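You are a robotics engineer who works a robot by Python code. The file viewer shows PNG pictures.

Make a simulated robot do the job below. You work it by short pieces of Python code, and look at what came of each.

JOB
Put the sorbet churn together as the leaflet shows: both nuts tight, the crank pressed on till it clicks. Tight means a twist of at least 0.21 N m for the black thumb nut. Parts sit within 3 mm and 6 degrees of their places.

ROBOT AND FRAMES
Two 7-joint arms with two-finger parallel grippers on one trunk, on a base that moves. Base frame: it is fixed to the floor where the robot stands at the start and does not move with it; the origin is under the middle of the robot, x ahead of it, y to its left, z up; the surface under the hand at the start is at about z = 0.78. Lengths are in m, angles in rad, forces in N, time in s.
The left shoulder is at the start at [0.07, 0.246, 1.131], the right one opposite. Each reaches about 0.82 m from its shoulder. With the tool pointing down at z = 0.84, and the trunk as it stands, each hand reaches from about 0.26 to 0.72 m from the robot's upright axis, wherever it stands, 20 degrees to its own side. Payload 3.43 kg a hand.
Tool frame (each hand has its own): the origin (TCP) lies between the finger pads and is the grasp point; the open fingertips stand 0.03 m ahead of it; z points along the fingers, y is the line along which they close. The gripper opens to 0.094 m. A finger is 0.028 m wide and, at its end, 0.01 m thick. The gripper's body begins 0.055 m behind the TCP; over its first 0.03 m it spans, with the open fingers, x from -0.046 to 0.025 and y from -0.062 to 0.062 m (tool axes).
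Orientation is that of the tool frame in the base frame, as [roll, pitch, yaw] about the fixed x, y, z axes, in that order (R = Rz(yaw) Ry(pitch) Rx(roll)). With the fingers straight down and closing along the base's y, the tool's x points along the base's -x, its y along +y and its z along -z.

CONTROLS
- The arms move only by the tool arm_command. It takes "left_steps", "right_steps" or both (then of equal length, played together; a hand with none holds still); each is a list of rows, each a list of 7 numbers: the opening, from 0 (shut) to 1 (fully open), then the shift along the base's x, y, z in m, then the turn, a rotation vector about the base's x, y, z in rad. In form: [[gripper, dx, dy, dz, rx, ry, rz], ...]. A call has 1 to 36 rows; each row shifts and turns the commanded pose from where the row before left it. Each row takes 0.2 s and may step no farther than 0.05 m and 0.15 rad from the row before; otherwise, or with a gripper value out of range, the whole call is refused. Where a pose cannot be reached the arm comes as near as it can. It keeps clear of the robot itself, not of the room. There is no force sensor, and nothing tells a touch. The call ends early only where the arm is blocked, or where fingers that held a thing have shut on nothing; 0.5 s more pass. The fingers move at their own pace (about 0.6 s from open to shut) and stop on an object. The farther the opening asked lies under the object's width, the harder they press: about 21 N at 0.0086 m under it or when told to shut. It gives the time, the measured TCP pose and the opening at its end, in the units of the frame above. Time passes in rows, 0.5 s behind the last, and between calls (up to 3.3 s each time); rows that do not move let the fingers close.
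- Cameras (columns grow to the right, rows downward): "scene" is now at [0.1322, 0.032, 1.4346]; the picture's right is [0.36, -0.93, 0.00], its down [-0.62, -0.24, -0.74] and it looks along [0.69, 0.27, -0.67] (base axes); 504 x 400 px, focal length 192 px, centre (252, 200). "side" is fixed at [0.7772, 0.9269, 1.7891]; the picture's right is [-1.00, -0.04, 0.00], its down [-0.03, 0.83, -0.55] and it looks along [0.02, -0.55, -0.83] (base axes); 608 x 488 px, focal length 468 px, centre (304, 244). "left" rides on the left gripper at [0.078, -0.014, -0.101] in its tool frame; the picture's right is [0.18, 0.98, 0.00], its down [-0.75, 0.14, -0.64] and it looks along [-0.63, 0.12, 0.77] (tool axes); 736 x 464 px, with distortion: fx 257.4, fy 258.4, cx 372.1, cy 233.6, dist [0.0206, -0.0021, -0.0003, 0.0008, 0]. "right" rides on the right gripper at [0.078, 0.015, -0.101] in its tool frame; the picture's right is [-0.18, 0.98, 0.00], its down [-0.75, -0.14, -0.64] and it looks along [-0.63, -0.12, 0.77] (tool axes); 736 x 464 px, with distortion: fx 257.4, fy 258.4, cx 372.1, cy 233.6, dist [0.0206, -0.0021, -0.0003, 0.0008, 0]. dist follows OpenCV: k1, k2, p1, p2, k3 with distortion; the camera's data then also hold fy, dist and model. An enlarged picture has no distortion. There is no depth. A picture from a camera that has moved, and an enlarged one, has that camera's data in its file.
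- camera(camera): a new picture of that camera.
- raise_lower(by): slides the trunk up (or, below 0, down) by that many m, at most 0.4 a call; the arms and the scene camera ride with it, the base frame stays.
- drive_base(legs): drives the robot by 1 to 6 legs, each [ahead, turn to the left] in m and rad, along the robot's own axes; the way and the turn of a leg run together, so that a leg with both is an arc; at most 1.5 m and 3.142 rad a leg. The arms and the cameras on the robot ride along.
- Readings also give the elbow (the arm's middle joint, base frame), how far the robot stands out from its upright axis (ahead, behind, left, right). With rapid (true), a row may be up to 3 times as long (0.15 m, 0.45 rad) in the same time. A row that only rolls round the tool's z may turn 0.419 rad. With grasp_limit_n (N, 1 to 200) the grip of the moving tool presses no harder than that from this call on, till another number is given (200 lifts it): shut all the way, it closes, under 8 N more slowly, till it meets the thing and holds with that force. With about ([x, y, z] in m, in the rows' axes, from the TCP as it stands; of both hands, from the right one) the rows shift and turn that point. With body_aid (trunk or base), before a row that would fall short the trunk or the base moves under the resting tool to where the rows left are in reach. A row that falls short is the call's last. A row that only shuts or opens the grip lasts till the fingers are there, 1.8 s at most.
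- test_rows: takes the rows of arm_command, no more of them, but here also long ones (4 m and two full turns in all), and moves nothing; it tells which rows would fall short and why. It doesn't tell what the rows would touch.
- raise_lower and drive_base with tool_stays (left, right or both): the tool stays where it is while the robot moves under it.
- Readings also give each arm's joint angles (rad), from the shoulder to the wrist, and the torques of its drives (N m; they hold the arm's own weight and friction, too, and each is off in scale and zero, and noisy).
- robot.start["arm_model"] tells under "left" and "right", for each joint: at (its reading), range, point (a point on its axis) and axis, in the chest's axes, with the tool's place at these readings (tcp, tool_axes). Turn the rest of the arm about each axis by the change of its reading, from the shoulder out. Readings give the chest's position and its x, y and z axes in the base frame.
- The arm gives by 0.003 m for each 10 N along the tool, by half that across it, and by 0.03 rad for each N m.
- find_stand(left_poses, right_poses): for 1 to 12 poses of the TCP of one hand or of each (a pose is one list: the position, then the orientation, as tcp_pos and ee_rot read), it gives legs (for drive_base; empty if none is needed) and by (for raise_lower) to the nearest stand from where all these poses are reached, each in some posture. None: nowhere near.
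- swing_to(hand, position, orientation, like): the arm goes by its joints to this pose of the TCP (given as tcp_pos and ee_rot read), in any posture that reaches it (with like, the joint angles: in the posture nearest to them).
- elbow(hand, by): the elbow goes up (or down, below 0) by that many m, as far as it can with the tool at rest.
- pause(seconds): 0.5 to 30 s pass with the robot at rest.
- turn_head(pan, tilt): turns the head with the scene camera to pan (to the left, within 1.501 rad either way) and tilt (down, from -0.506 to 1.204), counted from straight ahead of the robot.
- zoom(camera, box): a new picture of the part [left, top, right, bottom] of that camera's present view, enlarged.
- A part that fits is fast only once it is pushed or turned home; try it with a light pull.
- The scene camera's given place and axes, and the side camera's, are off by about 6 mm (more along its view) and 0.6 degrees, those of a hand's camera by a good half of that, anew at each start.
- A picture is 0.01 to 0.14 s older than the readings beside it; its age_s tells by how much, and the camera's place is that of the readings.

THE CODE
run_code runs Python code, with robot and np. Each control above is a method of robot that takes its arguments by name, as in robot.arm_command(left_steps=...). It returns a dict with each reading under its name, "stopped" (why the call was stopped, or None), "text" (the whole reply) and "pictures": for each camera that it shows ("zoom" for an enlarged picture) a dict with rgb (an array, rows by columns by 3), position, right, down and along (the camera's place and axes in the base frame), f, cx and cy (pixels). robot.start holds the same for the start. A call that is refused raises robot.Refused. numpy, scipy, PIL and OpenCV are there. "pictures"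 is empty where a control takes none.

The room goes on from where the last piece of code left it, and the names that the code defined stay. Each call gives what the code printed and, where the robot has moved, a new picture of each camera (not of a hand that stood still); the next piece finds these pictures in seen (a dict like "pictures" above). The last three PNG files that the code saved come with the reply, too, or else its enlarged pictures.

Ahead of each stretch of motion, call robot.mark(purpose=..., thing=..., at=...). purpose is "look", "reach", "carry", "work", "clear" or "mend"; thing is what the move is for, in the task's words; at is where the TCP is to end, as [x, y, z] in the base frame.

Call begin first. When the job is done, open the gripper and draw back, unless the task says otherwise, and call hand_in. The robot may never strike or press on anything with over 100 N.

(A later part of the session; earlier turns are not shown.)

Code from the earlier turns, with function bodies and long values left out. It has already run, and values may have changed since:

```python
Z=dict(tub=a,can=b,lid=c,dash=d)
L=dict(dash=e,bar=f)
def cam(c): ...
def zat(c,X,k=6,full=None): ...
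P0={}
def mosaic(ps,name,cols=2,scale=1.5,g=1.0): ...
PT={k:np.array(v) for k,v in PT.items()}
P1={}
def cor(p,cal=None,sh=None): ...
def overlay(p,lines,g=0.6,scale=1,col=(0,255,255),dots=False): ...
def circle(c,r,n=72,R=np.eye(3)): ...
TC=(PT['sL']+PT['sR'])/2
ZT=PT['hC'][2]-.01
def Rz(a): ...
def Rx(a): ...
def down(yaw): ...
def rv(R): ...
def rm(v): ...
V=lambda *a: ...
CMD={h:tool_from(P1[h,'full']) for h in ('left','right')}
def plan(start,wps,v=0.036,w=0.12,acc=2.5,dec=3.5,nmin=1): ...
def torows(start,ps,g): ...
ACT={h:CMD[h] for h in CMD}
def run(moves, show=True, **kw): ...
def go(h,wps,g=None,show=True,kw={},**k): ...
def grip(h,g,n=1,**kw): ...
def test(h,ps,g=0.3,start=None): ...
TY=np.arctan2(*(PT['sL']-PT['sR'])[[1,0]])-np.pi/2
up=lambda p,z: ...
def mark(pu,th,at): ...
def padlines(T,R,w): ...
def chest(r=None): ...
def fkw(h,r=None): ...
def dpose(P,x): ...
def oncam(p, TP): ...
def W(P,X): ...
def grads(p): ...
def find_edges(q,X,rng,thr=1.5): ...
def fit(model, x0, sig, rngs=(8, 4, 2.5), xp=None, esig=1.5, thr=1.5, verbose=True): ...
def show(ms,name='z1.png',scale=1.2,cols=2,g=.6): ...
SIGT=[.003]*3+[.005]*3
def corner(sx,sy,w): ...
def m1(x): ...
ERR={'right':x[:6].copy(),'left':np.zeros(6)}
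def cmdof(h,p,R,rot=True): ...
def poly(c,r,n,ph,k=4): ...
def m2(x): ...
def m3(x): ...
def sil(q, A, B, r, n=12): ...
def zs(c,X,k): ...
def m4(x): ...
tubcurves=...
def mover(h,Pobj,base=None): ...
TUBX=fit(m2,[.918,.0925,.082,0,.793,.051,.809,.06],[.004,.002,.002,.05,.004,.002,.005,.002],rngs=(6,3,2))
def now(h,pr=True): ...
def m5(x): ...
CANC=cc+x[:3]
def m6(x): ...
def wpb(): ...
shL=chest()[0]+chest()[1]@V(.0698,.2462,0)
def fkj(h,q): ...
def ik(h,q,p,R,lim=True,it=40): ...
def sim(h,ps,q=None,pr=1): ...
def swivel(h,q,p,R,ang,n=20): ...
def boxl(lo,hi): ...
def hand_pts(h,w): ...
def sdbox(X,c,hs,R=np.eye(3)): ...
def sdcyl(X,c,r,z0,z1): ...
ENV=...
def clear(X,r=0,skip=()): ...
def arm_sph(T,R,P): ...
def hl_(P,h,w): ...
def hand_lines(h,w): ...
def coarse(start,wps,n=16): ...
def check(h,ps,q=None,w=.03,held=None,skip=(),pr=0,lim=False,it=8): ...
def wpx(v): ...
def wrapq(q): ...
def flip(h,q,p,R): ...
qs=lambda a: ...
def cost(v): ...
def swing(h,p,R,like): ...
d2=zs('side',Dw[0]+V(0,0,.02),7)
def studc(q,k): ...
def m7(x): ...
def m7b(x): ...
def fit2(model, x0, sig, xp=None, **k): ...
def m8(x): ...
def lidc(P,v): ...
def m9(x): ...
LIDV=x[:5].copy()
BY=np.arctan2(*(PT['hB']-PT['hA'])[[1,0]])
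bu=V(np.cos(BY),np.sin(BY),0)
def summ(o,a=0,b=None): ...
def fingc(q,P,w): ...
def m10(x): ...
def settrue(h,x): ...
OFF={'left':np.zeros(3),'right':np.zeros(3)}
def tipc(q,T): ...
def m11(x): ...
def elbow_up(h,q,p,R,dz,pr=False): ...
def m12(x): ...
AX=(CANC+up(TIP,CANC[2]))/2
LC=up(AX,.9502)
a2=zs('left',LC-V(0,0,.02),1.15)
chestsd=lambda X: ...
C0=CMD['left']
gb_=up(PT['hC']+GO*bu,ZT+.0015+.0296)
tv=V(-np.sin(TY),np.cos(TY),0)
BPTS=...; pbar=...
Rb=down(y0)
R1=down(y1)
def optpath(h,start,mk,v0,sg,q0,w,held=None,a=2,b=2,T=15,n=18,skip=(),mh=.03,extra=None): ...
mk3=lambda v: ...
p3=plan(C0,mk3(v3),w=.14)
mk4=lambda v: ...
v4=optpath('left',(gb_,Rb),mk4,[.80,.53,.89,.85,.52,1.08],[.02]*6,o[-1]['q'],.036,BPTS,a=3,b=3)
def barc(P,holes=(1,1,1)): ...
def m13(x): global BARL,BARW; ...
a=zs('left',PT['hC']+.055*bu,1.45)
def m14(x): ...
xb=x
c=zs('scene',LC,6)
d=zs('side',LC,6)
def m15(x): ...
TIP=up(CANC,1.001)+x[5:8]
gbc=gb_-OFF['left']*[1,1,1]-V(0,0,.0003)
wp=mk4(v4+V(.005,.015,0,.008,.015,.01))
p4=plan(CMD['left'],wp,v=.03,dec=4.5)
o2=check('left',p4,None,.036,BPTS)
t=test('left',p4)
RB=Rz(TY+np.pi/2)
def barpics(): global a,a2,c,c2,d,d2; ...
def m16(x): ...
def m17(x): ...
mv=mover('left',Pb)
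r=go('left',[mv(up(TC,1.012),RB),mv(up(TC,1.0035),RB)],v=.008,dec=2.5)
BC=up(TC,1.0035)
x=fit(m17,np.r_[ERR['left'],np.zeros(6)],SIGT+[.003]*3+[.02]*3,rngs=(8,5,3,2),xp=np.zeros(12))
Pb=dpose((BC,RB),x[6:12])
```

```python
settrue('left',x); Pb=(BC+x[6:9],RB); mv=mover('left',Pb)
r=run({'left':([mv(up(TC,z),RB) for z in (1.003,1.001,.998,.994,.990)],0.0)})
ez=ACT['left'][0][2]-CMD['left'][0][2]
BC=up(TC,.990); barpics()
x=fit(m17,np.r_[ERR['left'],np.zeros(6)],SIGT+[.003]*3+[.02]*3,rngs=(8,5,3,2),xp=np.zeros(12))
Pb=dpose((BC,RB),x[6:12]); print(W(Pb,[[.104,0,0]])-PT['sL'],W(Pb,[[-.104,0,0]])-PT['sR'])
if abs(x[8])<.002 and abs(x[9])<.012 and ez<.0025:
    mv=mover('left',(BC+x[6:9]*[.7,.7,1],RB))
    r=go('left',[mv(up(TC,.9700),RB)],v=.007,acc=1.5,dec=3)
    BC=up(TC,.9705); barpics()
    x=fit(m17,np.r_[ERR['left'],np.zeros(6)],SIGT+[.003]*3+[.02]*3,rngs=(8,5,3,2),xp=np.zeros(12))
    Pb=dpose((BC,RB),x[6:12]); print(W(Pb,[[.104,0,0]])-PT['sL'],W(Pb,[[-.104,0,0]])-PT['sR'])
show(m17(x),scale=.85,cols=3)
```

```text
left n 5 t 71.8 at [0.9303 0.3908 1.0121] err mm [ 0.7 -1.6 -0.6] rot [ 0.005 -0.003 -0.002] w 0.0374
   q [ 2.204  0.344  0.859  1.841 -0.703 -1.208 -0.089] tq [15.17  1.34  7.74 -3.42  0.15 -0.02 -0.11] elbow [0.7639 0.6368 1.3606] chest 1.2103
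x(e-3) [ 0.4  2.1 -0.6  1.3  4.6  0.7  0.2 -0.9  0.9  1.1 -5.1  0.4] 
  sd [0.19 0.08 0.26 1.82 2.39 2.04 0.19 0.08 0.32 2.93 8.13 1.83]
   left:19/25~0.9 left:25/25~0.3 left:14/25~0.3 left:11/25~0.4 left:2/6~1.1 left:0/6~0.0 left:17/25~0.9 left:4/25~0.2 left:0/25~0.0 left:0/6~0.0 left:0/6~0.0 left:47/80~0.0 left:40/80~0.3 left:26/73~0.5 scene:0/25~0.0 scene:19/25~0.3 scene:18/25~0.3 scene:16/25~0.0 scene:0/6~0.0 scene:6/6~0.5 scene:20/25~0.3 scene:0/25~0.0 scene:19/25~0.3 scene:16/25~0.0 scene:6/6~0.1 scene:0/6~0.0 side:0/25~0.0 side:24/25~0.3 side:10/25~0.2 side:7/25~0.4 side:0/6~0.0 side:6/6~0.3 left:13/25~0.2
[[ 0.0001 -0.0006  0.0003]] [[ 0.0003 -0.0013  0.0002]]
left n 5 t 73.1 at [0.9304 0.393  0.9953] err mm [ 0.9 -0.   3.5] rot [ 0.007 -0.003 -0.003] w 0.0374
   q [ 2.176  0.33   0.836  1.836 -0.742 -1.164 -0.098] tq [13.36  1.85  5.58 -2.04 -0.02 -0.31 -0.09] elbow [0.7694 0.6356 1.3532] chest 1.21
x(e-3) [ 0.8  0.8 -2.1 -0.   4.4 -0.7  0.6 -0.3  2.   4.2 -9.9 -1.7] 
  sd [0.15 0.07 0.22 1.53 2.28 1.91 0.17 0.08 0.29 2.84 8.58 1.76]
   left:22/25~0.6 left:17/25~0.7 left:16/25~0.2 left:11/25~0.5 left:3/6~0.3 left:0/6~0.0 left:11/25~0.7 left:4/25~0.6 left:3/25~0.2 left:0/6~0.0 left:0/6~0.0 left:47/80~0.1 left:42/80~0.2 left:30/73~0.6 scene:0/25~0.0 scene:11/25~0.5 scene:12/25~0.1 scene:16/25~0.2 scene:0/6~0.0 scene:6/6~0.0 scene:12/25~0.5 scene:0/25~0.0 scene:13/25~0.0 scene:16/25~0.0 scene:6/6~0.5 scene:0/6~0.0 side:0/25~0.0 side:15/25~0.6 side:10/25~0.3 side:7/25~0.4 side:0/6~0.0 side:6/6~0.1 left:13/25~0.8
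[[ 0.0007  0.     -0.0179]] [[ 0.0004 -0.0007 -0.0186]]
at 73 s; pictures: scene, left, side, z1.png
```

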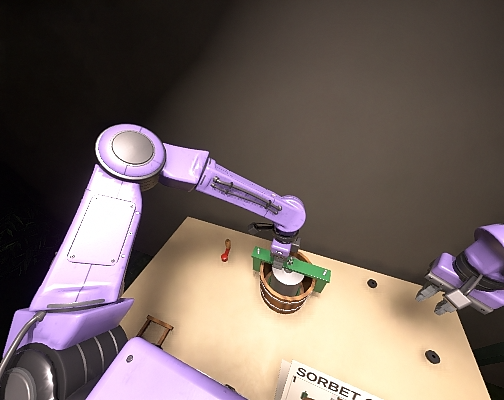

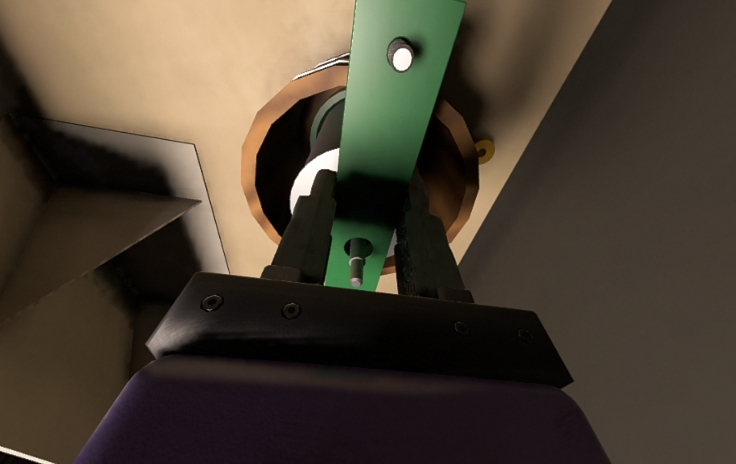

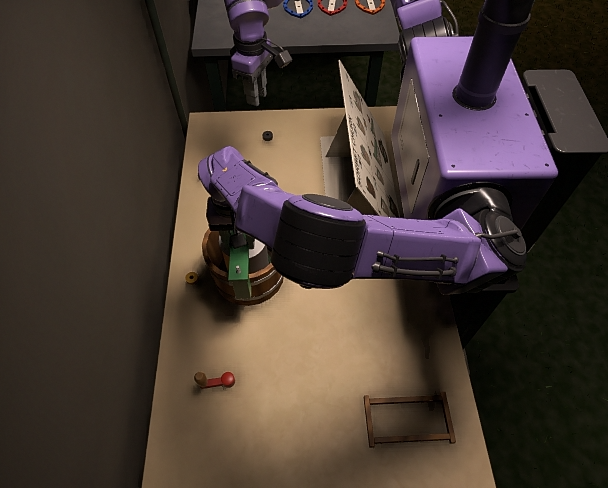

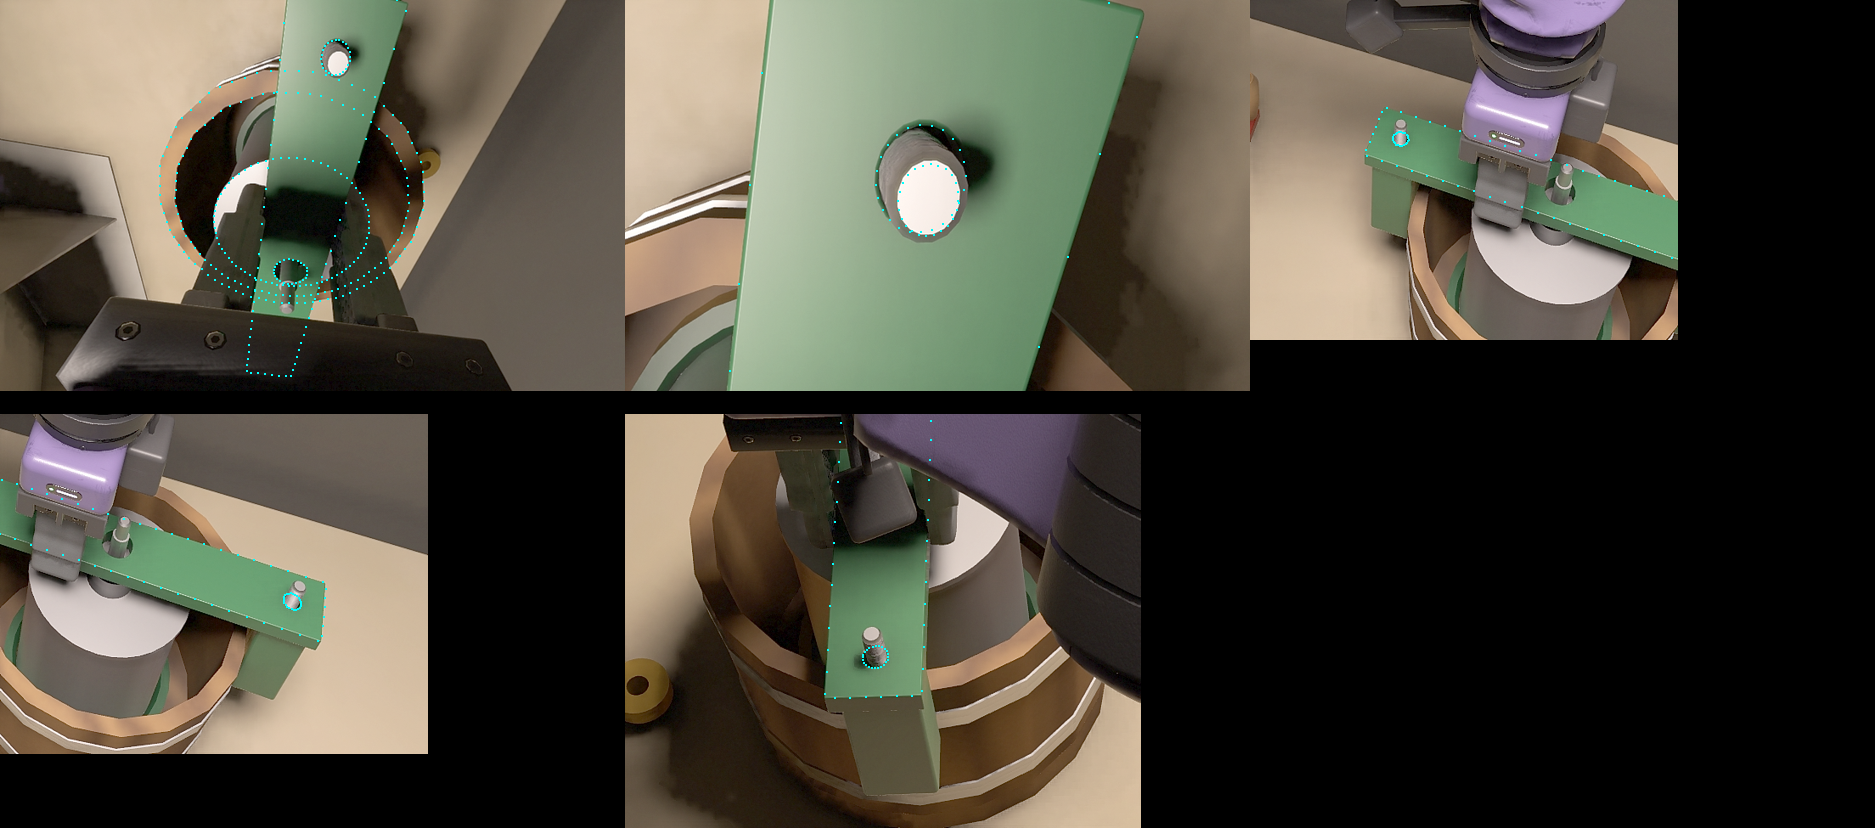

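```python
settrue('left',x)
f=cam('scene'); w1=zat('scene',[1.27,-.65,0],3,f); now('right'); w2=zs('right',[1.27,-.65,0],3); w3=zs('side',[1.32,-1.3,0],4); w4=zat('scene',[1.05,1.9,0],3,f); w5=P1['left','full']; w5['shot']=2
def wl(xw): return [[V(xw,.38,0)+t*tv for t in (-2.2,-1.5,-1,-.5)],[V(xw,.38,0)+t*tv for t in (.5,1,1.5,2,2.5)]]
mosaic([overlay(p,wl(1.16)+wl(1.2),g=.4,scale=1.2) for p in (w1,w2,w3,w4,w5)],'z1.png',scale=1)
```

```text
right at [0.9217 0.039  1.0799] err mm [ 1.7 -1.  -0.1] rot [-0.002  0.004 -0.001]
at 73 s; pictures: z1.png
```

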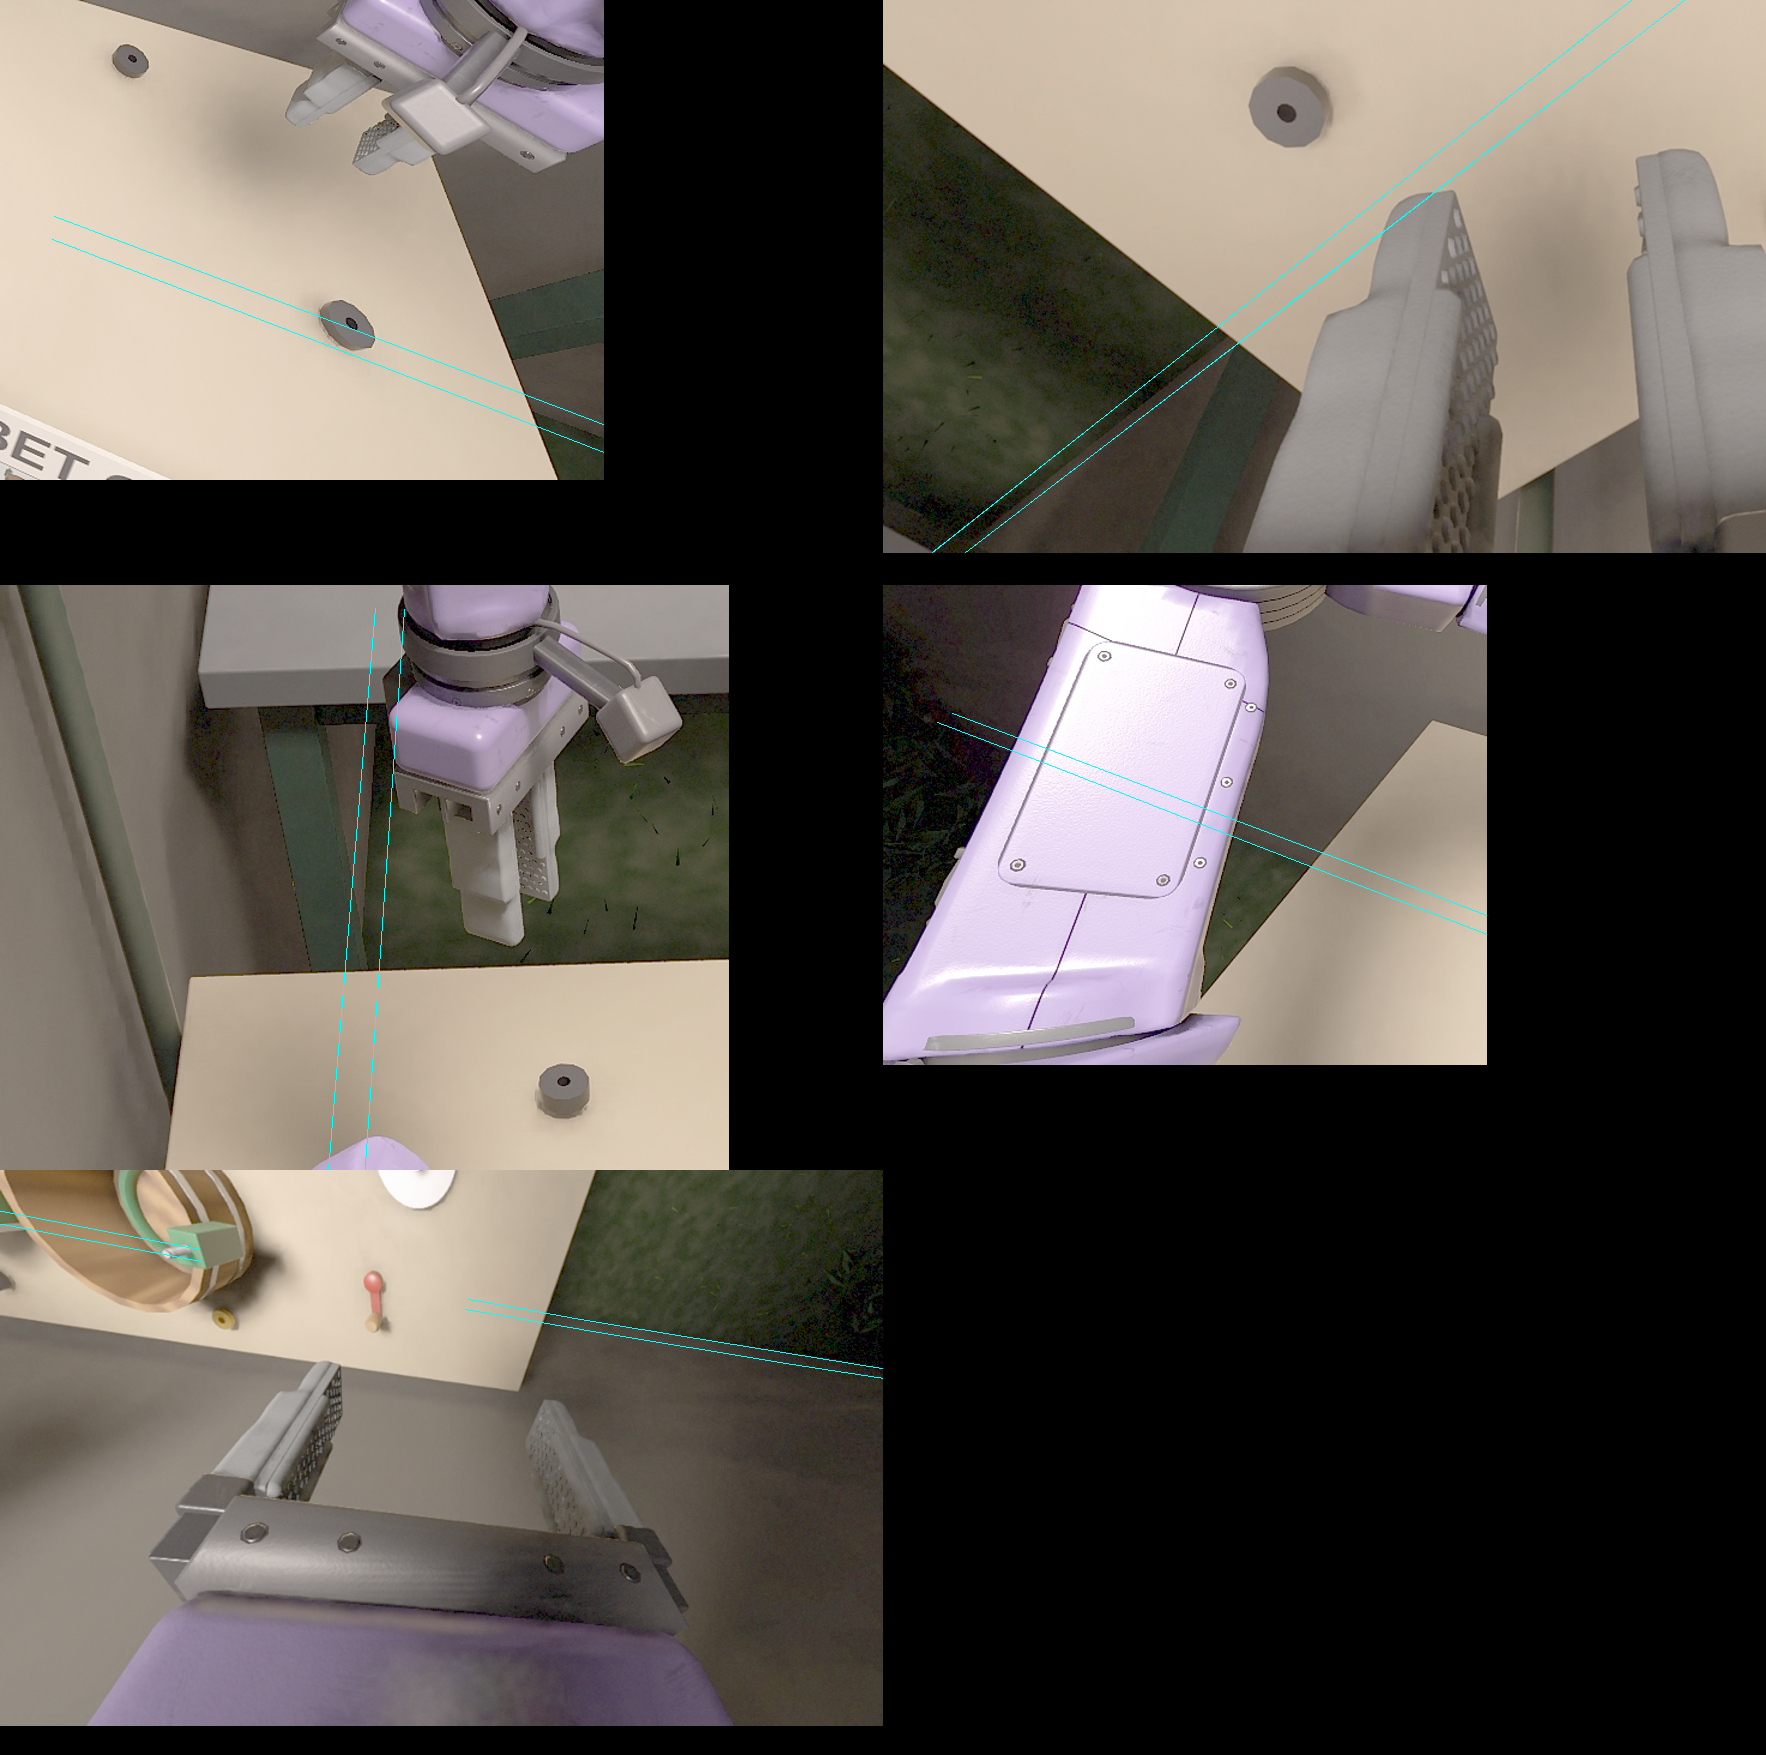

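```python
ENV['wall']=lambda X:(V(1.176,.38,0)-X)@V(np.cos(TY),np.sin(TY),0)
ENV['bar']=lambda X:sdbox(X,up(TC,.9675),V(.019,.122,.005),Rz(TY))
ENV['tub']=lambda X:sdcyl(X,TC,.0935-np.clip(.9187-X[:,2],0,1)*.06,ZT,.9187)
bp=[cor(P0['side','bush']),cor(P1['left','bush']),cor(P1['right','bush'])]
def bushc(P,v): return [W(P,circle([0,0,0],v[0],24)),W(P,circle([0,0,0],v[1],36)),W(P,circle([0,0,-v[2]],v[1],36))]
def m18(x): return [(p,t) for p in bp for t in bushc((PT['bush'],np.eye(3)),x)]
BUSHV=fit(m18,[.0053,.015,.009],[.001,.001,.003],rngs=(5,3,2))
def bushgrasp(az,be,camtop,c=PT['bush'],zlow=ZT+.005):
    # az: bearing from the bush to the wrist; be: lean from vertical
    hdir=V(np.cos(az),np.sin(az),0); z=-(hdir*np.sin(be)+V(0,0,np.cos(be))); xup=-hdir*np.cos(be)+V(0,0,np.sin(be)); x=xup if camtop else -xup
    R=np.array([x,np.cross(z,x),z]).T; corner=up(c,zlow)+hdir*.003*np.cos(2*be)*2
    return corner+.014*xup-.0296*z,R
res=[]
for camtop in (1,0):
    for azd in (60,70,80,90,100):
        row=[]
        for bed in (20,30,40,50,60):
            p,R=bushgrasp(np.radians(azd),np.radians(bed),camtop); X=W((p,R),hand_pts('left',.044)); S_=np.array([p-k*R[:,2] for k in (.125,.16,.19)])
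            row.append('%5.3f/%-5s %5.3f/%-5s r%.3f'%(*clear(X,0,['table']),*clear(S_,np.array([.04,.048,.052])),np.linalg.norm(S_[2]-shL)))
        print(camtop,azd,' | '.join(row))
```

```text
x(e-3) [ 5.2 15.  10.4] 
  sd [0.07 0.06 0.25]
   side:25/25~0.2 side:35/37~0.3 side:19/37~0.2 left:25/25~0.2 left:36/37~0.3 left:20/37~0.1 right:25/25~0.5 right:37/37~0.5 right:6/37~0.6
1 60 0.012/tub   0.017/wall  r0.617 | 0.013/tub   -0.002/wall  r0.634 | 0.012/wall  -0.020/wall  r0.653 | 0.005/wall  -0.035/wall  r0.674 | -0.000/wall  -0.047/wall  r0.696
1 70 0.007/tub   0.027/wall  r0.607 | 0.012/tub   0.013/wall  r0.618 | 0.013/tub   0.000/wall  r0.633 | 0.013/tub   -0.011/wall  r0.650 | 0.013/wall  -0.020/wall  r0.670
1 80 0.001/tub   0.028/tub   r0.596 | 0.010/tub   0.030/wall  r0.602 | 0.012/tub   0.022/wall  r0.612 | 0.013/tub   0.015/wall  r0.626 | 0.015/tub   0.010/wall  r0.643
1 90 -0.003/tub   0.021/tub   r0.585 | 0.003/tub   0.032/tub   r0.586 | 0.009/tub   0.045/wall  r0.591 | 0.012/tub   0.043/wall  r0.602 | 0.013/tub   0.041/wall  r0.616
1 100 -0.006/tub   0.014/tub   r0.575 | -0.003/tub   0.021/tub   r0.570 | 0.001/tub   0.032/tub   r0.571 | 0.006/tub   0.044/tub   r0.577 | 0.012/tub   0.042/crank r0.589
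0 60 0.012/tub   0.017/wall  r0.617 | 0.013/tub   -0.002/wall  r0.634 | 0.012/wall  -0.020/wall  r0.653 | 0.005/wall  -0.035/wall  r0.674 | -0.000/wall  -0.047/wall  r0.696
0 70 0.007/tub   0.027/wall  r0.607 | 0.012/tub   0.013/wall  r0.618 | 0.013/tub   0.000/wall  r0.633 | 0.013/tub   -0.011/wall  r0.650 | 0.013/wall  -0.020/wall  r0.670
0 80 0.001/tub   0.028/tub   r0.596 | 0.010/tub   0.030/wall  r0.602 | 0.012/tub   0.022/wall  r0.612 | 0.013/tub   0.015/wall  r0.626 | 0.015/tub   0.010/wall  r0.643
0 90 -0.003/tub   0.021/tub   r0.585 | 0.003/tub   0.032/tub   r0.586 | 0.009/tub   0.045/wall  r0.591 | 0.012/tub   0.043/wall  r0.602 | 0.013/tub   0.041/wall  r0.616
0 100 -0.006/tub   0.014/tub   r0.575 | -0.003/tub   0.021/tub   r0.570 | 0.001/tub   0.032/tub   r0.571 | 0.006/tub   0.044/tub   r0.577 | 0.012/tub   0.042/crank r0.589
at 73 s; pictures: none, as the robot has not moved
```

```python
gB,RBu=bushgrasp(np.radians(85),np.radians(42),0); C0=(ACT['left'][0]*[0,0,1]+CMD['left'][0]*[1,1,0],CMD['left'][1])
parkL=V(1.02,.66,1.04)
p5=plan(C0,[(up(C0[0],1.04),C0[1]),(up(C0[0],1.09)+V(0,.03,0),C0[1]),(parkL,RBu)])
o=check('left',p5,None,.055,pr=3)
p6=plan(p5[-1],[(gB+V(.005,.08,.10),RBu),(gB+V(.003,.03,.03),RBu),(gB,RBu)]); o=check('left',p6,o[-1]['q'],.044,pr=3); qB=o[-1]['q']
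for dy in (0,.5,1.0,-.5):
    Rp=Rz(dy)@RBu; pB=up(TIP,.9825)+Rz(dy)@(gB-PT['bush'])
    p7=plan((gB,RBu),[(gB+V(.003,.01,.08),RBu),(gB+V(0,.01,.25),RBu),(up(pB,1.07),Rp),(up(pB,1.05),Rp)]); o=check('left',p7+[(pB,Rp)],qB,.03); print(dy,end=' '); summ(o,1,-1); print('    ',o[-1]['hand'],o[-1]['elb'])
```

```text
0 [0.929 0.393 1.006] [ 2.19  0.34  0.84  1.84 -0.72 -1.18 -0.1 ] elb [0.77 0.64 1.36] 0.000 lim 0.67 (0.008, 'bar') (0.0922, 'shaft') 
3 [0.936 0.434 1.073] [ 2.31  0.53  0.87  1.87 -0.59 -1.33 -0.2 ] elb [0.73 0.69 1.37] 0.000 lim 0.64 (0.0562, 'postL') (0.1679, 'postL') 
6 [0.97  0.527 1.065] [ 2.19  0.88  0.89  1.77 -0.55 -1.36 -0.61] elb [0.7  0.77 1.31] 0.000 lim 0.74 (0.0621, 'postL') (0.1271, 'wall') 
9 [1.004 0.618 1.049] [ 1.98  1.    0.97  1.44 -0.25 -1.52 -1.06] elb [0.69 0.79 1.27] 0.000 lim 0.98 (0.0912, 'wall') (0.0767, 'wall') 
12 [1.02 0.66 1.04] [ 1.86  0.97  1.02  1.18 -0.04 -1.69 -1.22] elb [0.7  0.79 1.25] 0.000 lim 1.11 (0.0694, 'wall') (0.0529, 'wall') 
0 [1.023 0.651 1.034] [ 1.84  0.96  1.02  1.19 -0.05 -1.65 -1.22] elb [0.71 0.78 1.25] 0.000 lim 1.12 (0.0675, 'wall') (0.051, 'wall') 
3 [1.044 0.577 0.983] [ 1.73  0.81  1.03  1.19 -0.1  -1.43 -1.28] elb [0.74 0.75 1.23] 0.000 lim 1.15 (0.052, 'wall') (0.0355, 'wall') 
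6 [1.065 0.497 0.924] [ 1.58  0.59  1.05  1.07 -0.13 -1.26 -1.34] elb [0.78 0.71 1.2 ] 0.000 lim 1.00 (0.0371, 'wall') (0.0206, 'wall') 
9 [1.072 0.428 0.851] [ 1.4   0.37  1.08  0.86 -0.13 -1.16 -1.41] elb [0.8  0.65 1.15] 0.000 lim 0.77 (0.0226, 'tub') (0.0192, 'wall') 
12 [1.069 0.397 0.817] [ 1.32  0.26  1.09  0.73 -0.13 -1.13 -1.44] elb [0.8  0.61 1.13] 0.000 lim 0.66 (0.0047, 'table') (0.0243, 'wall') 
0 lim 0.63 hand (0.0169, 'tub') arm (0.0216, 'wall') held (1, '') q6 0.85 e 0.0000 qend [ 1.96  0.69  0.91  1.86 -0.41 -0.76 -1.01]
     (-0.0043, 'bar') [0.7513 0.7296 1.2849]
0.5 lim 0.37 hand (0.0159, 'tub') arm (0.0217, 'wall') held (1, '') q6 0.24 e 0.0000 qend [ 2.29  0.52  0.57  2.12 -0.65 -0.11 -0.57]
     (-0.0049, 'bar') [0.7371 0.6935 1.3631]
1.0 lim 0.21 hand (0.0163, 'tub') arm (0.0216, 'wall') held (1, '') q6 0.04 e 0.0000 qend [ 2.58 -0.05  0.4   2.27 -0.39  0.42 -0.21]
     (-0.0049, 'bar') [0.7098 0.5348 1.4425]
-0.5 lim 0.73 hand (0.0169, 'tub') arm (0.0216, 'wall') held (1, '') q6 1.11 e 0.0000 qend [ 1.8   0.55  1.07  1.55 -0.19 -1.31 -1.27]
     (-0.0049, 'bar') [0.783  0.6935 1.2565]
at 73 s; pictures: none, as the robot has not moved
```

```python
gB,RBu=bushgrasp(np.radians(88),np.radians(43),0)
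p5=plan(C0,[(up(C0[0],1.04),C0[1]),(up(C0[0],1.09)+V(0,.03,0),C0[1]),(parkL,RBu)])
mark('clear','green bar',parkL)
r=run({'left':([(C0[0]-V(0,0,.001),C0[1])]*3+p5,[.56]*9+[.47]*(len(p5)-6))})
c=zs('scene',BC+.06*tv,6); c2=zs('scene',BC-.06*tv,6); d=zs('side',BC-.06*tv,6); d2=zs('side',BC+.06*tv,6)
def m19(x):
    P=dpose((up(TC,.9715),RB),x[:6]); return [(cor(p),t) for p in (c,c2,d,d2) for t in barc(P,(0,1,0))]+[(cor(p),circle(PT[k]+x[6+3*i:9+3*i],.0029,16)) for i,(k,ps) in enumerate((('sL',(c,d2)),('sR',(c2,d)))) for p in ps]
x=fit(m19,np.zeros(12),[.002]*3+[.01]*3+[.001]*6,rngs=(4,2)); show(m19(x),scale=1.3)
def nutc(P,v): return [W(P,poly([0,0,0],v[0],12,0,3)),W(P,poly([0,0,-v[1]],v[0],12,0,3)),W(P,circle([0,0,0],v[2],24))]
NUT={}
for k,ps in (('n1',[P0['side','nut1'],P1['right','n1']]),('n2',[P0['side','nut2'],P1['right','n2'],P1['scene','n2']])):
    def m20(x): return [(cor(p),t) for p in ps for t in nutc((PT[k],Rz(x[3])),x)]
    for ph in (0,.17,.35): NUT[k,ph]=fit(m20,[.0152,.012,.004,ph],[.001,.003,.001,.3],rngs=(5,3,2))
```

```text
left n 16 t 76.7 at [1.0191 0.6606 1.0389] err mm [-0.9  0.6 -1.1] rot [-0.002  0.002  0.001] w 0.0437
   q [ 1.874  0.993  0.991  1.21  -0.033 -1.635 -1.21 ] tq [14.21 -3.5   8.83 -1.6   0.74 -0.02 -0.09] elbow [0.6948 0.7889 1.2461] chest 1.2106
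x(e-3) [ 0.4 -0.1  1.4  1.7 -2.9 -3.3  0.   0.2  0.4  0.2 -0.1  0.1] 
  sd [0.1  0.17 0.23 2.56 6.44 1.27 0.2  0.22 0.39 0.24 0.28 0.42]
   scene:17/25~0.9 scene:18/25~0.0 scene:20/25~0.1 scene:0/6~0.0 scene:6/6~0.4 scene:18/25~0.9 scene:19/25~0.2 scene:19/25~0.1 scene:6/6~0.8 scene:0/6~0.0 side:15/25~0.6 side:18/25~0.2 side:17/25~0.3 side:6/6~1.7 side:0/6~0.0 side:19/25~0.8 side:16/25~0.2 side:15/25~0.3 side:0/6~0.0 side:6/6~0.1 scene:17/17~0.2 side:17/17~0.3 scene:17/17~0.3 side:15/17~0.2
x(e-3) [  16.    12.1    4.1 -178. ] 
  sd [  0.1    0.31   0.12 101.7 ]
   side:35/36~0.3 side:21/36~0.2 side:25/25~0.2 right:35/36~0.5 right:15/36~0.6 right:25/25~0.7
x(e-3) [ 16.   12.1   4.1 314.5] 
  sd [  0.11   0.33   0.12 102.28]
   side:34/36~0.2 side:19/36~0.2 side:25/25~0.2 right:34/36~0.6 right:16/36~0.7 right:25/25~0.7
x(e-3) [ 15.9  12.1   4.1 350.3] 
  sd [ 0.09  0.32  0.12 99.81]
   side:35/36~0.2 side:20/36~0.3 side:25/25~0.2 right:33/36~0.5 right:15/36~0.7 right:25/25~0.5
x(e-3) [ 15.9  12.1   4.1 -39.4] 
  sd [ 0.08  0.25  0.07 59.04]
   side:32/36~0.5 side:15/36~0.5 side:25/25~0.2 right:25/36~0.4 right:12/36~0.2 right:25/25~0.2 scene:31/36~0.4 scene:20/36~0.6 scene:25/25~0.3
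x(e-3) [ 16.   12.1   4.1 267.4] 
  sd [ 0.08  0.22  0.07 63.05]
   side:34/36~0.4 side:15/36~0.1 side:25/25~0.3 right:35/36~0.3 right:20/36~0.3 right:25/25~0.2 scene:35/36~0.3 scene:20/36~0.5 scene:25/25~0.5
x(e-3) [ 16.   12.    4.1 250.4] 
  sd [ 0.06  0.23  0.07 62.43]
   side:32/36~0.3 side:18/36~0.3 side:25/25~0.2 right:34/36~0.4 right:18/36~0.4 right:25/25~0.2 scene:35/36~0.3 scene:20/36~0.3 scene:25/25~0.5
at 77 s; pictures: scene, left, side, z1.png
```

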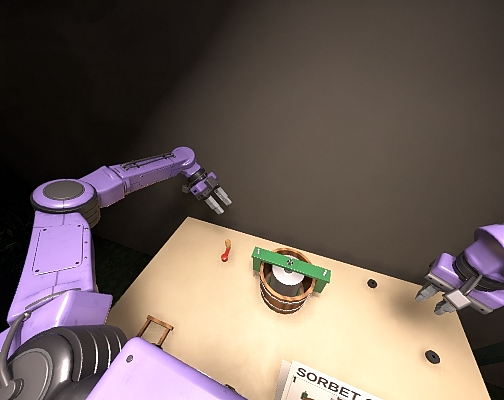

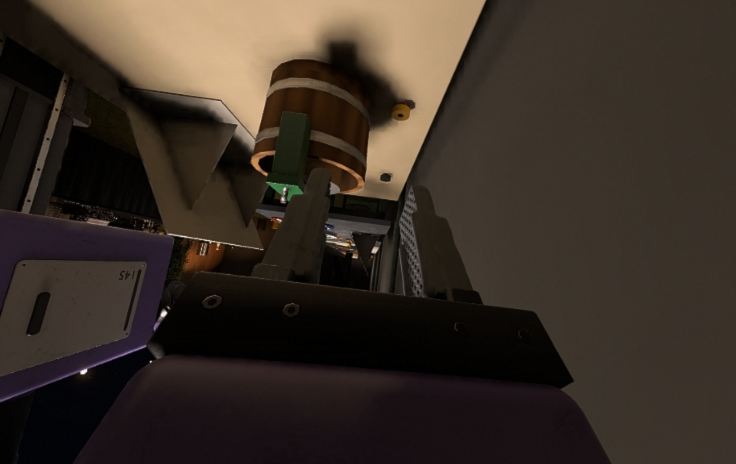

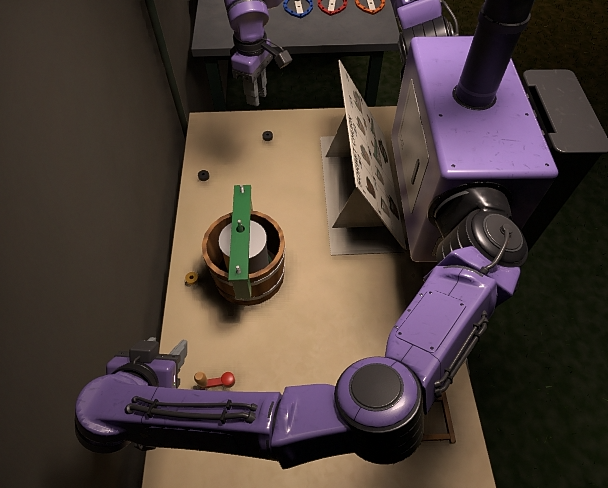

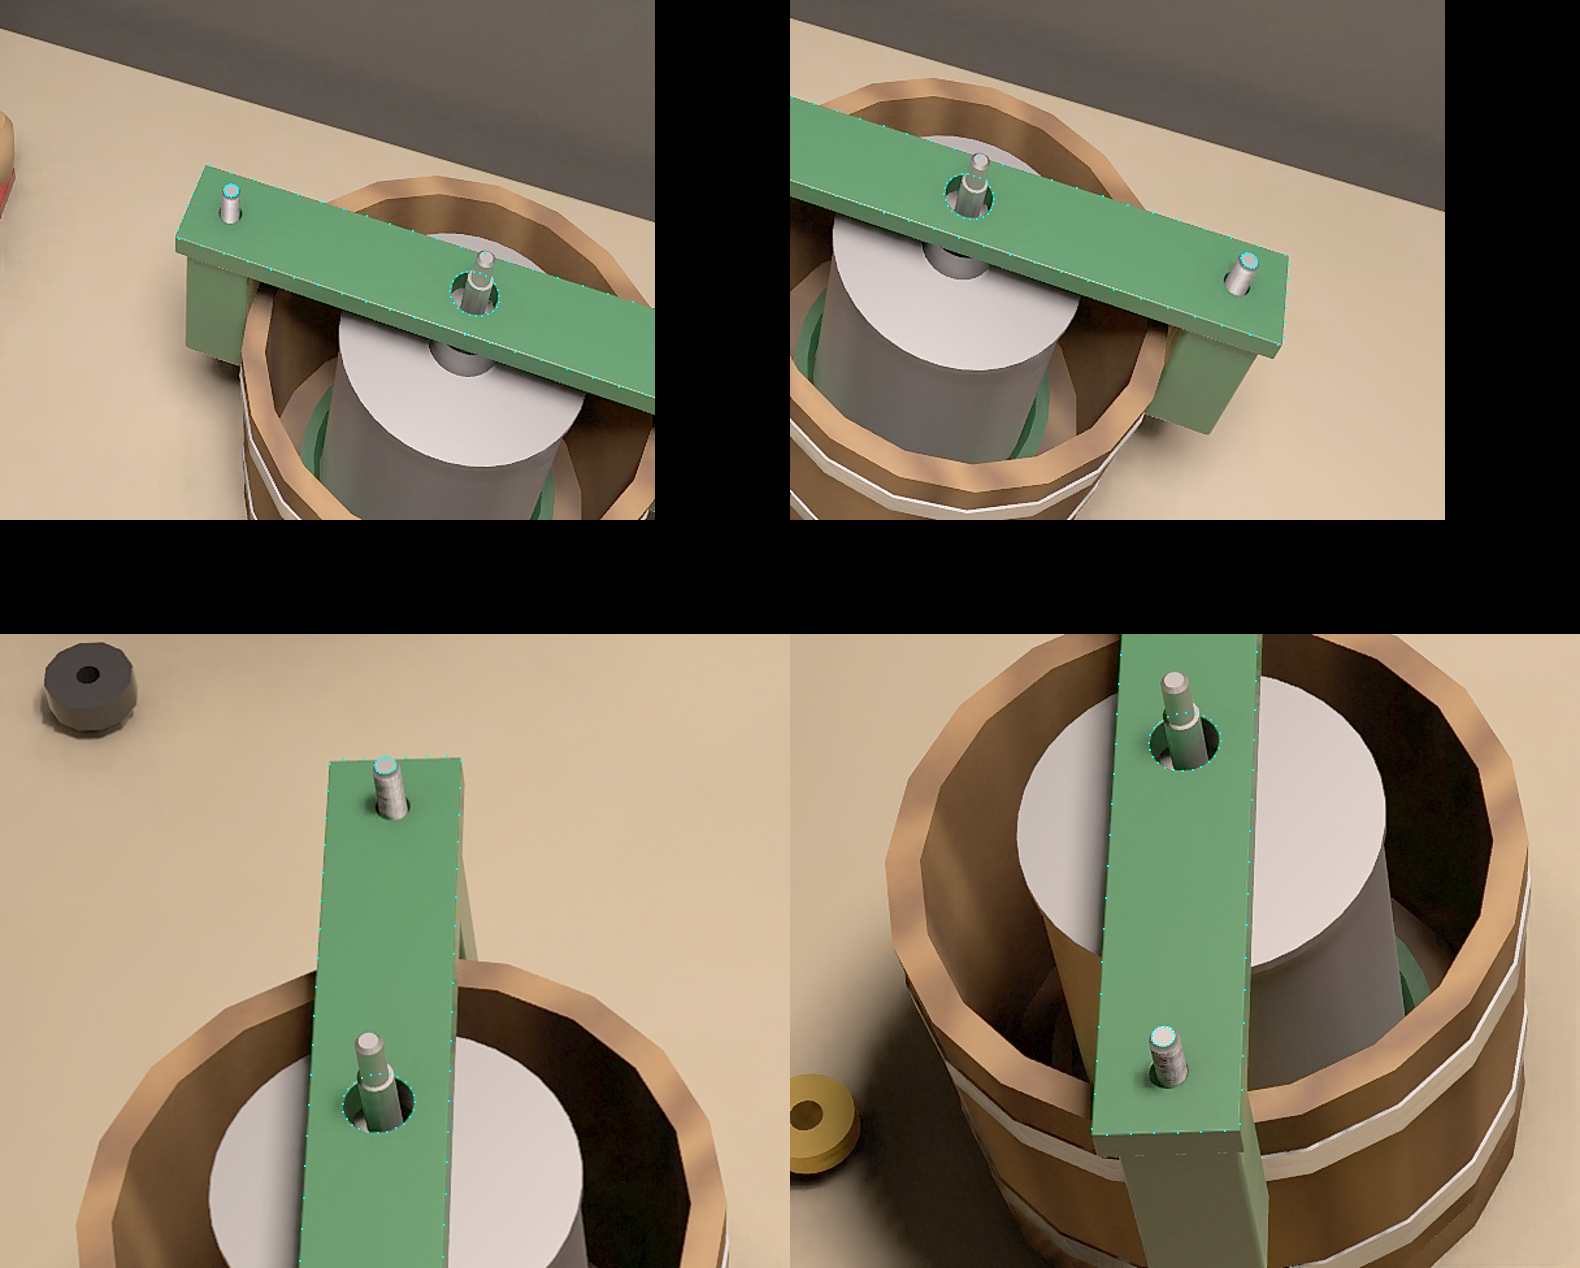

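```python
BARP=dpose((up(TC,.9715),RB),x[:6]*[1,1,1,0,0,1]); ZB=BARP[0][2]
l=zs('left',up(PT['sL'],.97),6)
Rn=down(-.52); gn=up(PT['n2'],ZT+.003+.0296); hn=gn+V(0,0,.04)
p8=plan(CMD['right'],[(hn+V(0,.01,.08),Rn),(hn,Rn)]); o=check('right',p8+[(gn,Rn)],None,.047); summ(o,0,-1)
pn=up(PT['sR'],PT['sR'][2]+.003+.0296); Rs=down(.4)
p9=plan((gn,Rn),[(gn+V(0,0,.08),Rn),(V(.95,.05,1.07),down(-.1)),(up(pn,1.075),Rs),(pn+V(0,0,.008),Rs)]); o=check('right',p9,o[-1]['q'],.031); summ(o,1,-2)
mark('reach','black thumb nut',gn)
r=run({'right':(p8,.5)})
a=zs('right',PT['n2'],4); c=zs('scene',PT['n2']+V(0,0,.03),6); d=zs('side',PT['n2']+V(0,0,.03),6)
def m21(x):
    P=dpose(ACT['right'],x); return [(oncam(a,{'right':P}),t) for t in nutc((PT[NK],Rz(x[6])),[.016,.012,.0041])]+fingc(cor(d),P,.047)+fingc(cor(c),P,.047)
NK='n2'; x=fit(m21,np.r_[.001,.001,-.001,0,0,0,.26],SIGT+[.2],rngs=(20,12,6,3,2),xp=np.r_[np.zeros(6),.26]); show(m21(x)+[(cor(l),circle(PT['sL'],.003))],scale=1.2)
```

```text
lim 0.21 hand (0.0426, 'table') arm (0.0856, 'leaf') held (1, '') q6 0.94 e 0.0000 qend [ 2.05  1.07  0.3   1.72  1.52  0.83 -2.36]
lim 0.23 hand (0.0304, 'postR') arm (0.0838, 'leaf') held (1, '') q6 0.93 e 0.0000 qend [ 2.24  0.34  0.85  1.82  1.81  1.24 -2.74]
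right n 11 t 79.3 at [ 0.9263 -0.1077  0.8528] err mm [ 0.4 -1.6 -0.2] rot [-0.003  0.003  0.002] w 0.0469
   q [ 2.258  1.114  0.199  1.799  1.496  0.946 -2.41 ] tq [ 9.27 -7.25  5.52 -1.73  0.07 -0.11  0.06] elbow [ 0.6952 -0.1895  1.2738] chest 1.2086
x(e-3) [  0.4   1.8  -0.5  -0.5   0.5   0.3 237. ] 
  sd [ 0.19  0.25  0.3   3.86  3.45  4.49 43.87]
   right:36/36~0.1 right:17/36~0.1 right:25/25~0.8 side:0/6~0.0 side:4/5~0.2 side:6/6~0.3 side:5/5~0.0 scene:0/6~0.0 scene:3/5~0.3 scene:5/6~0.5 scene:5/5~0.3
at 79 s; pictures: scene, right, side, z1.png
```

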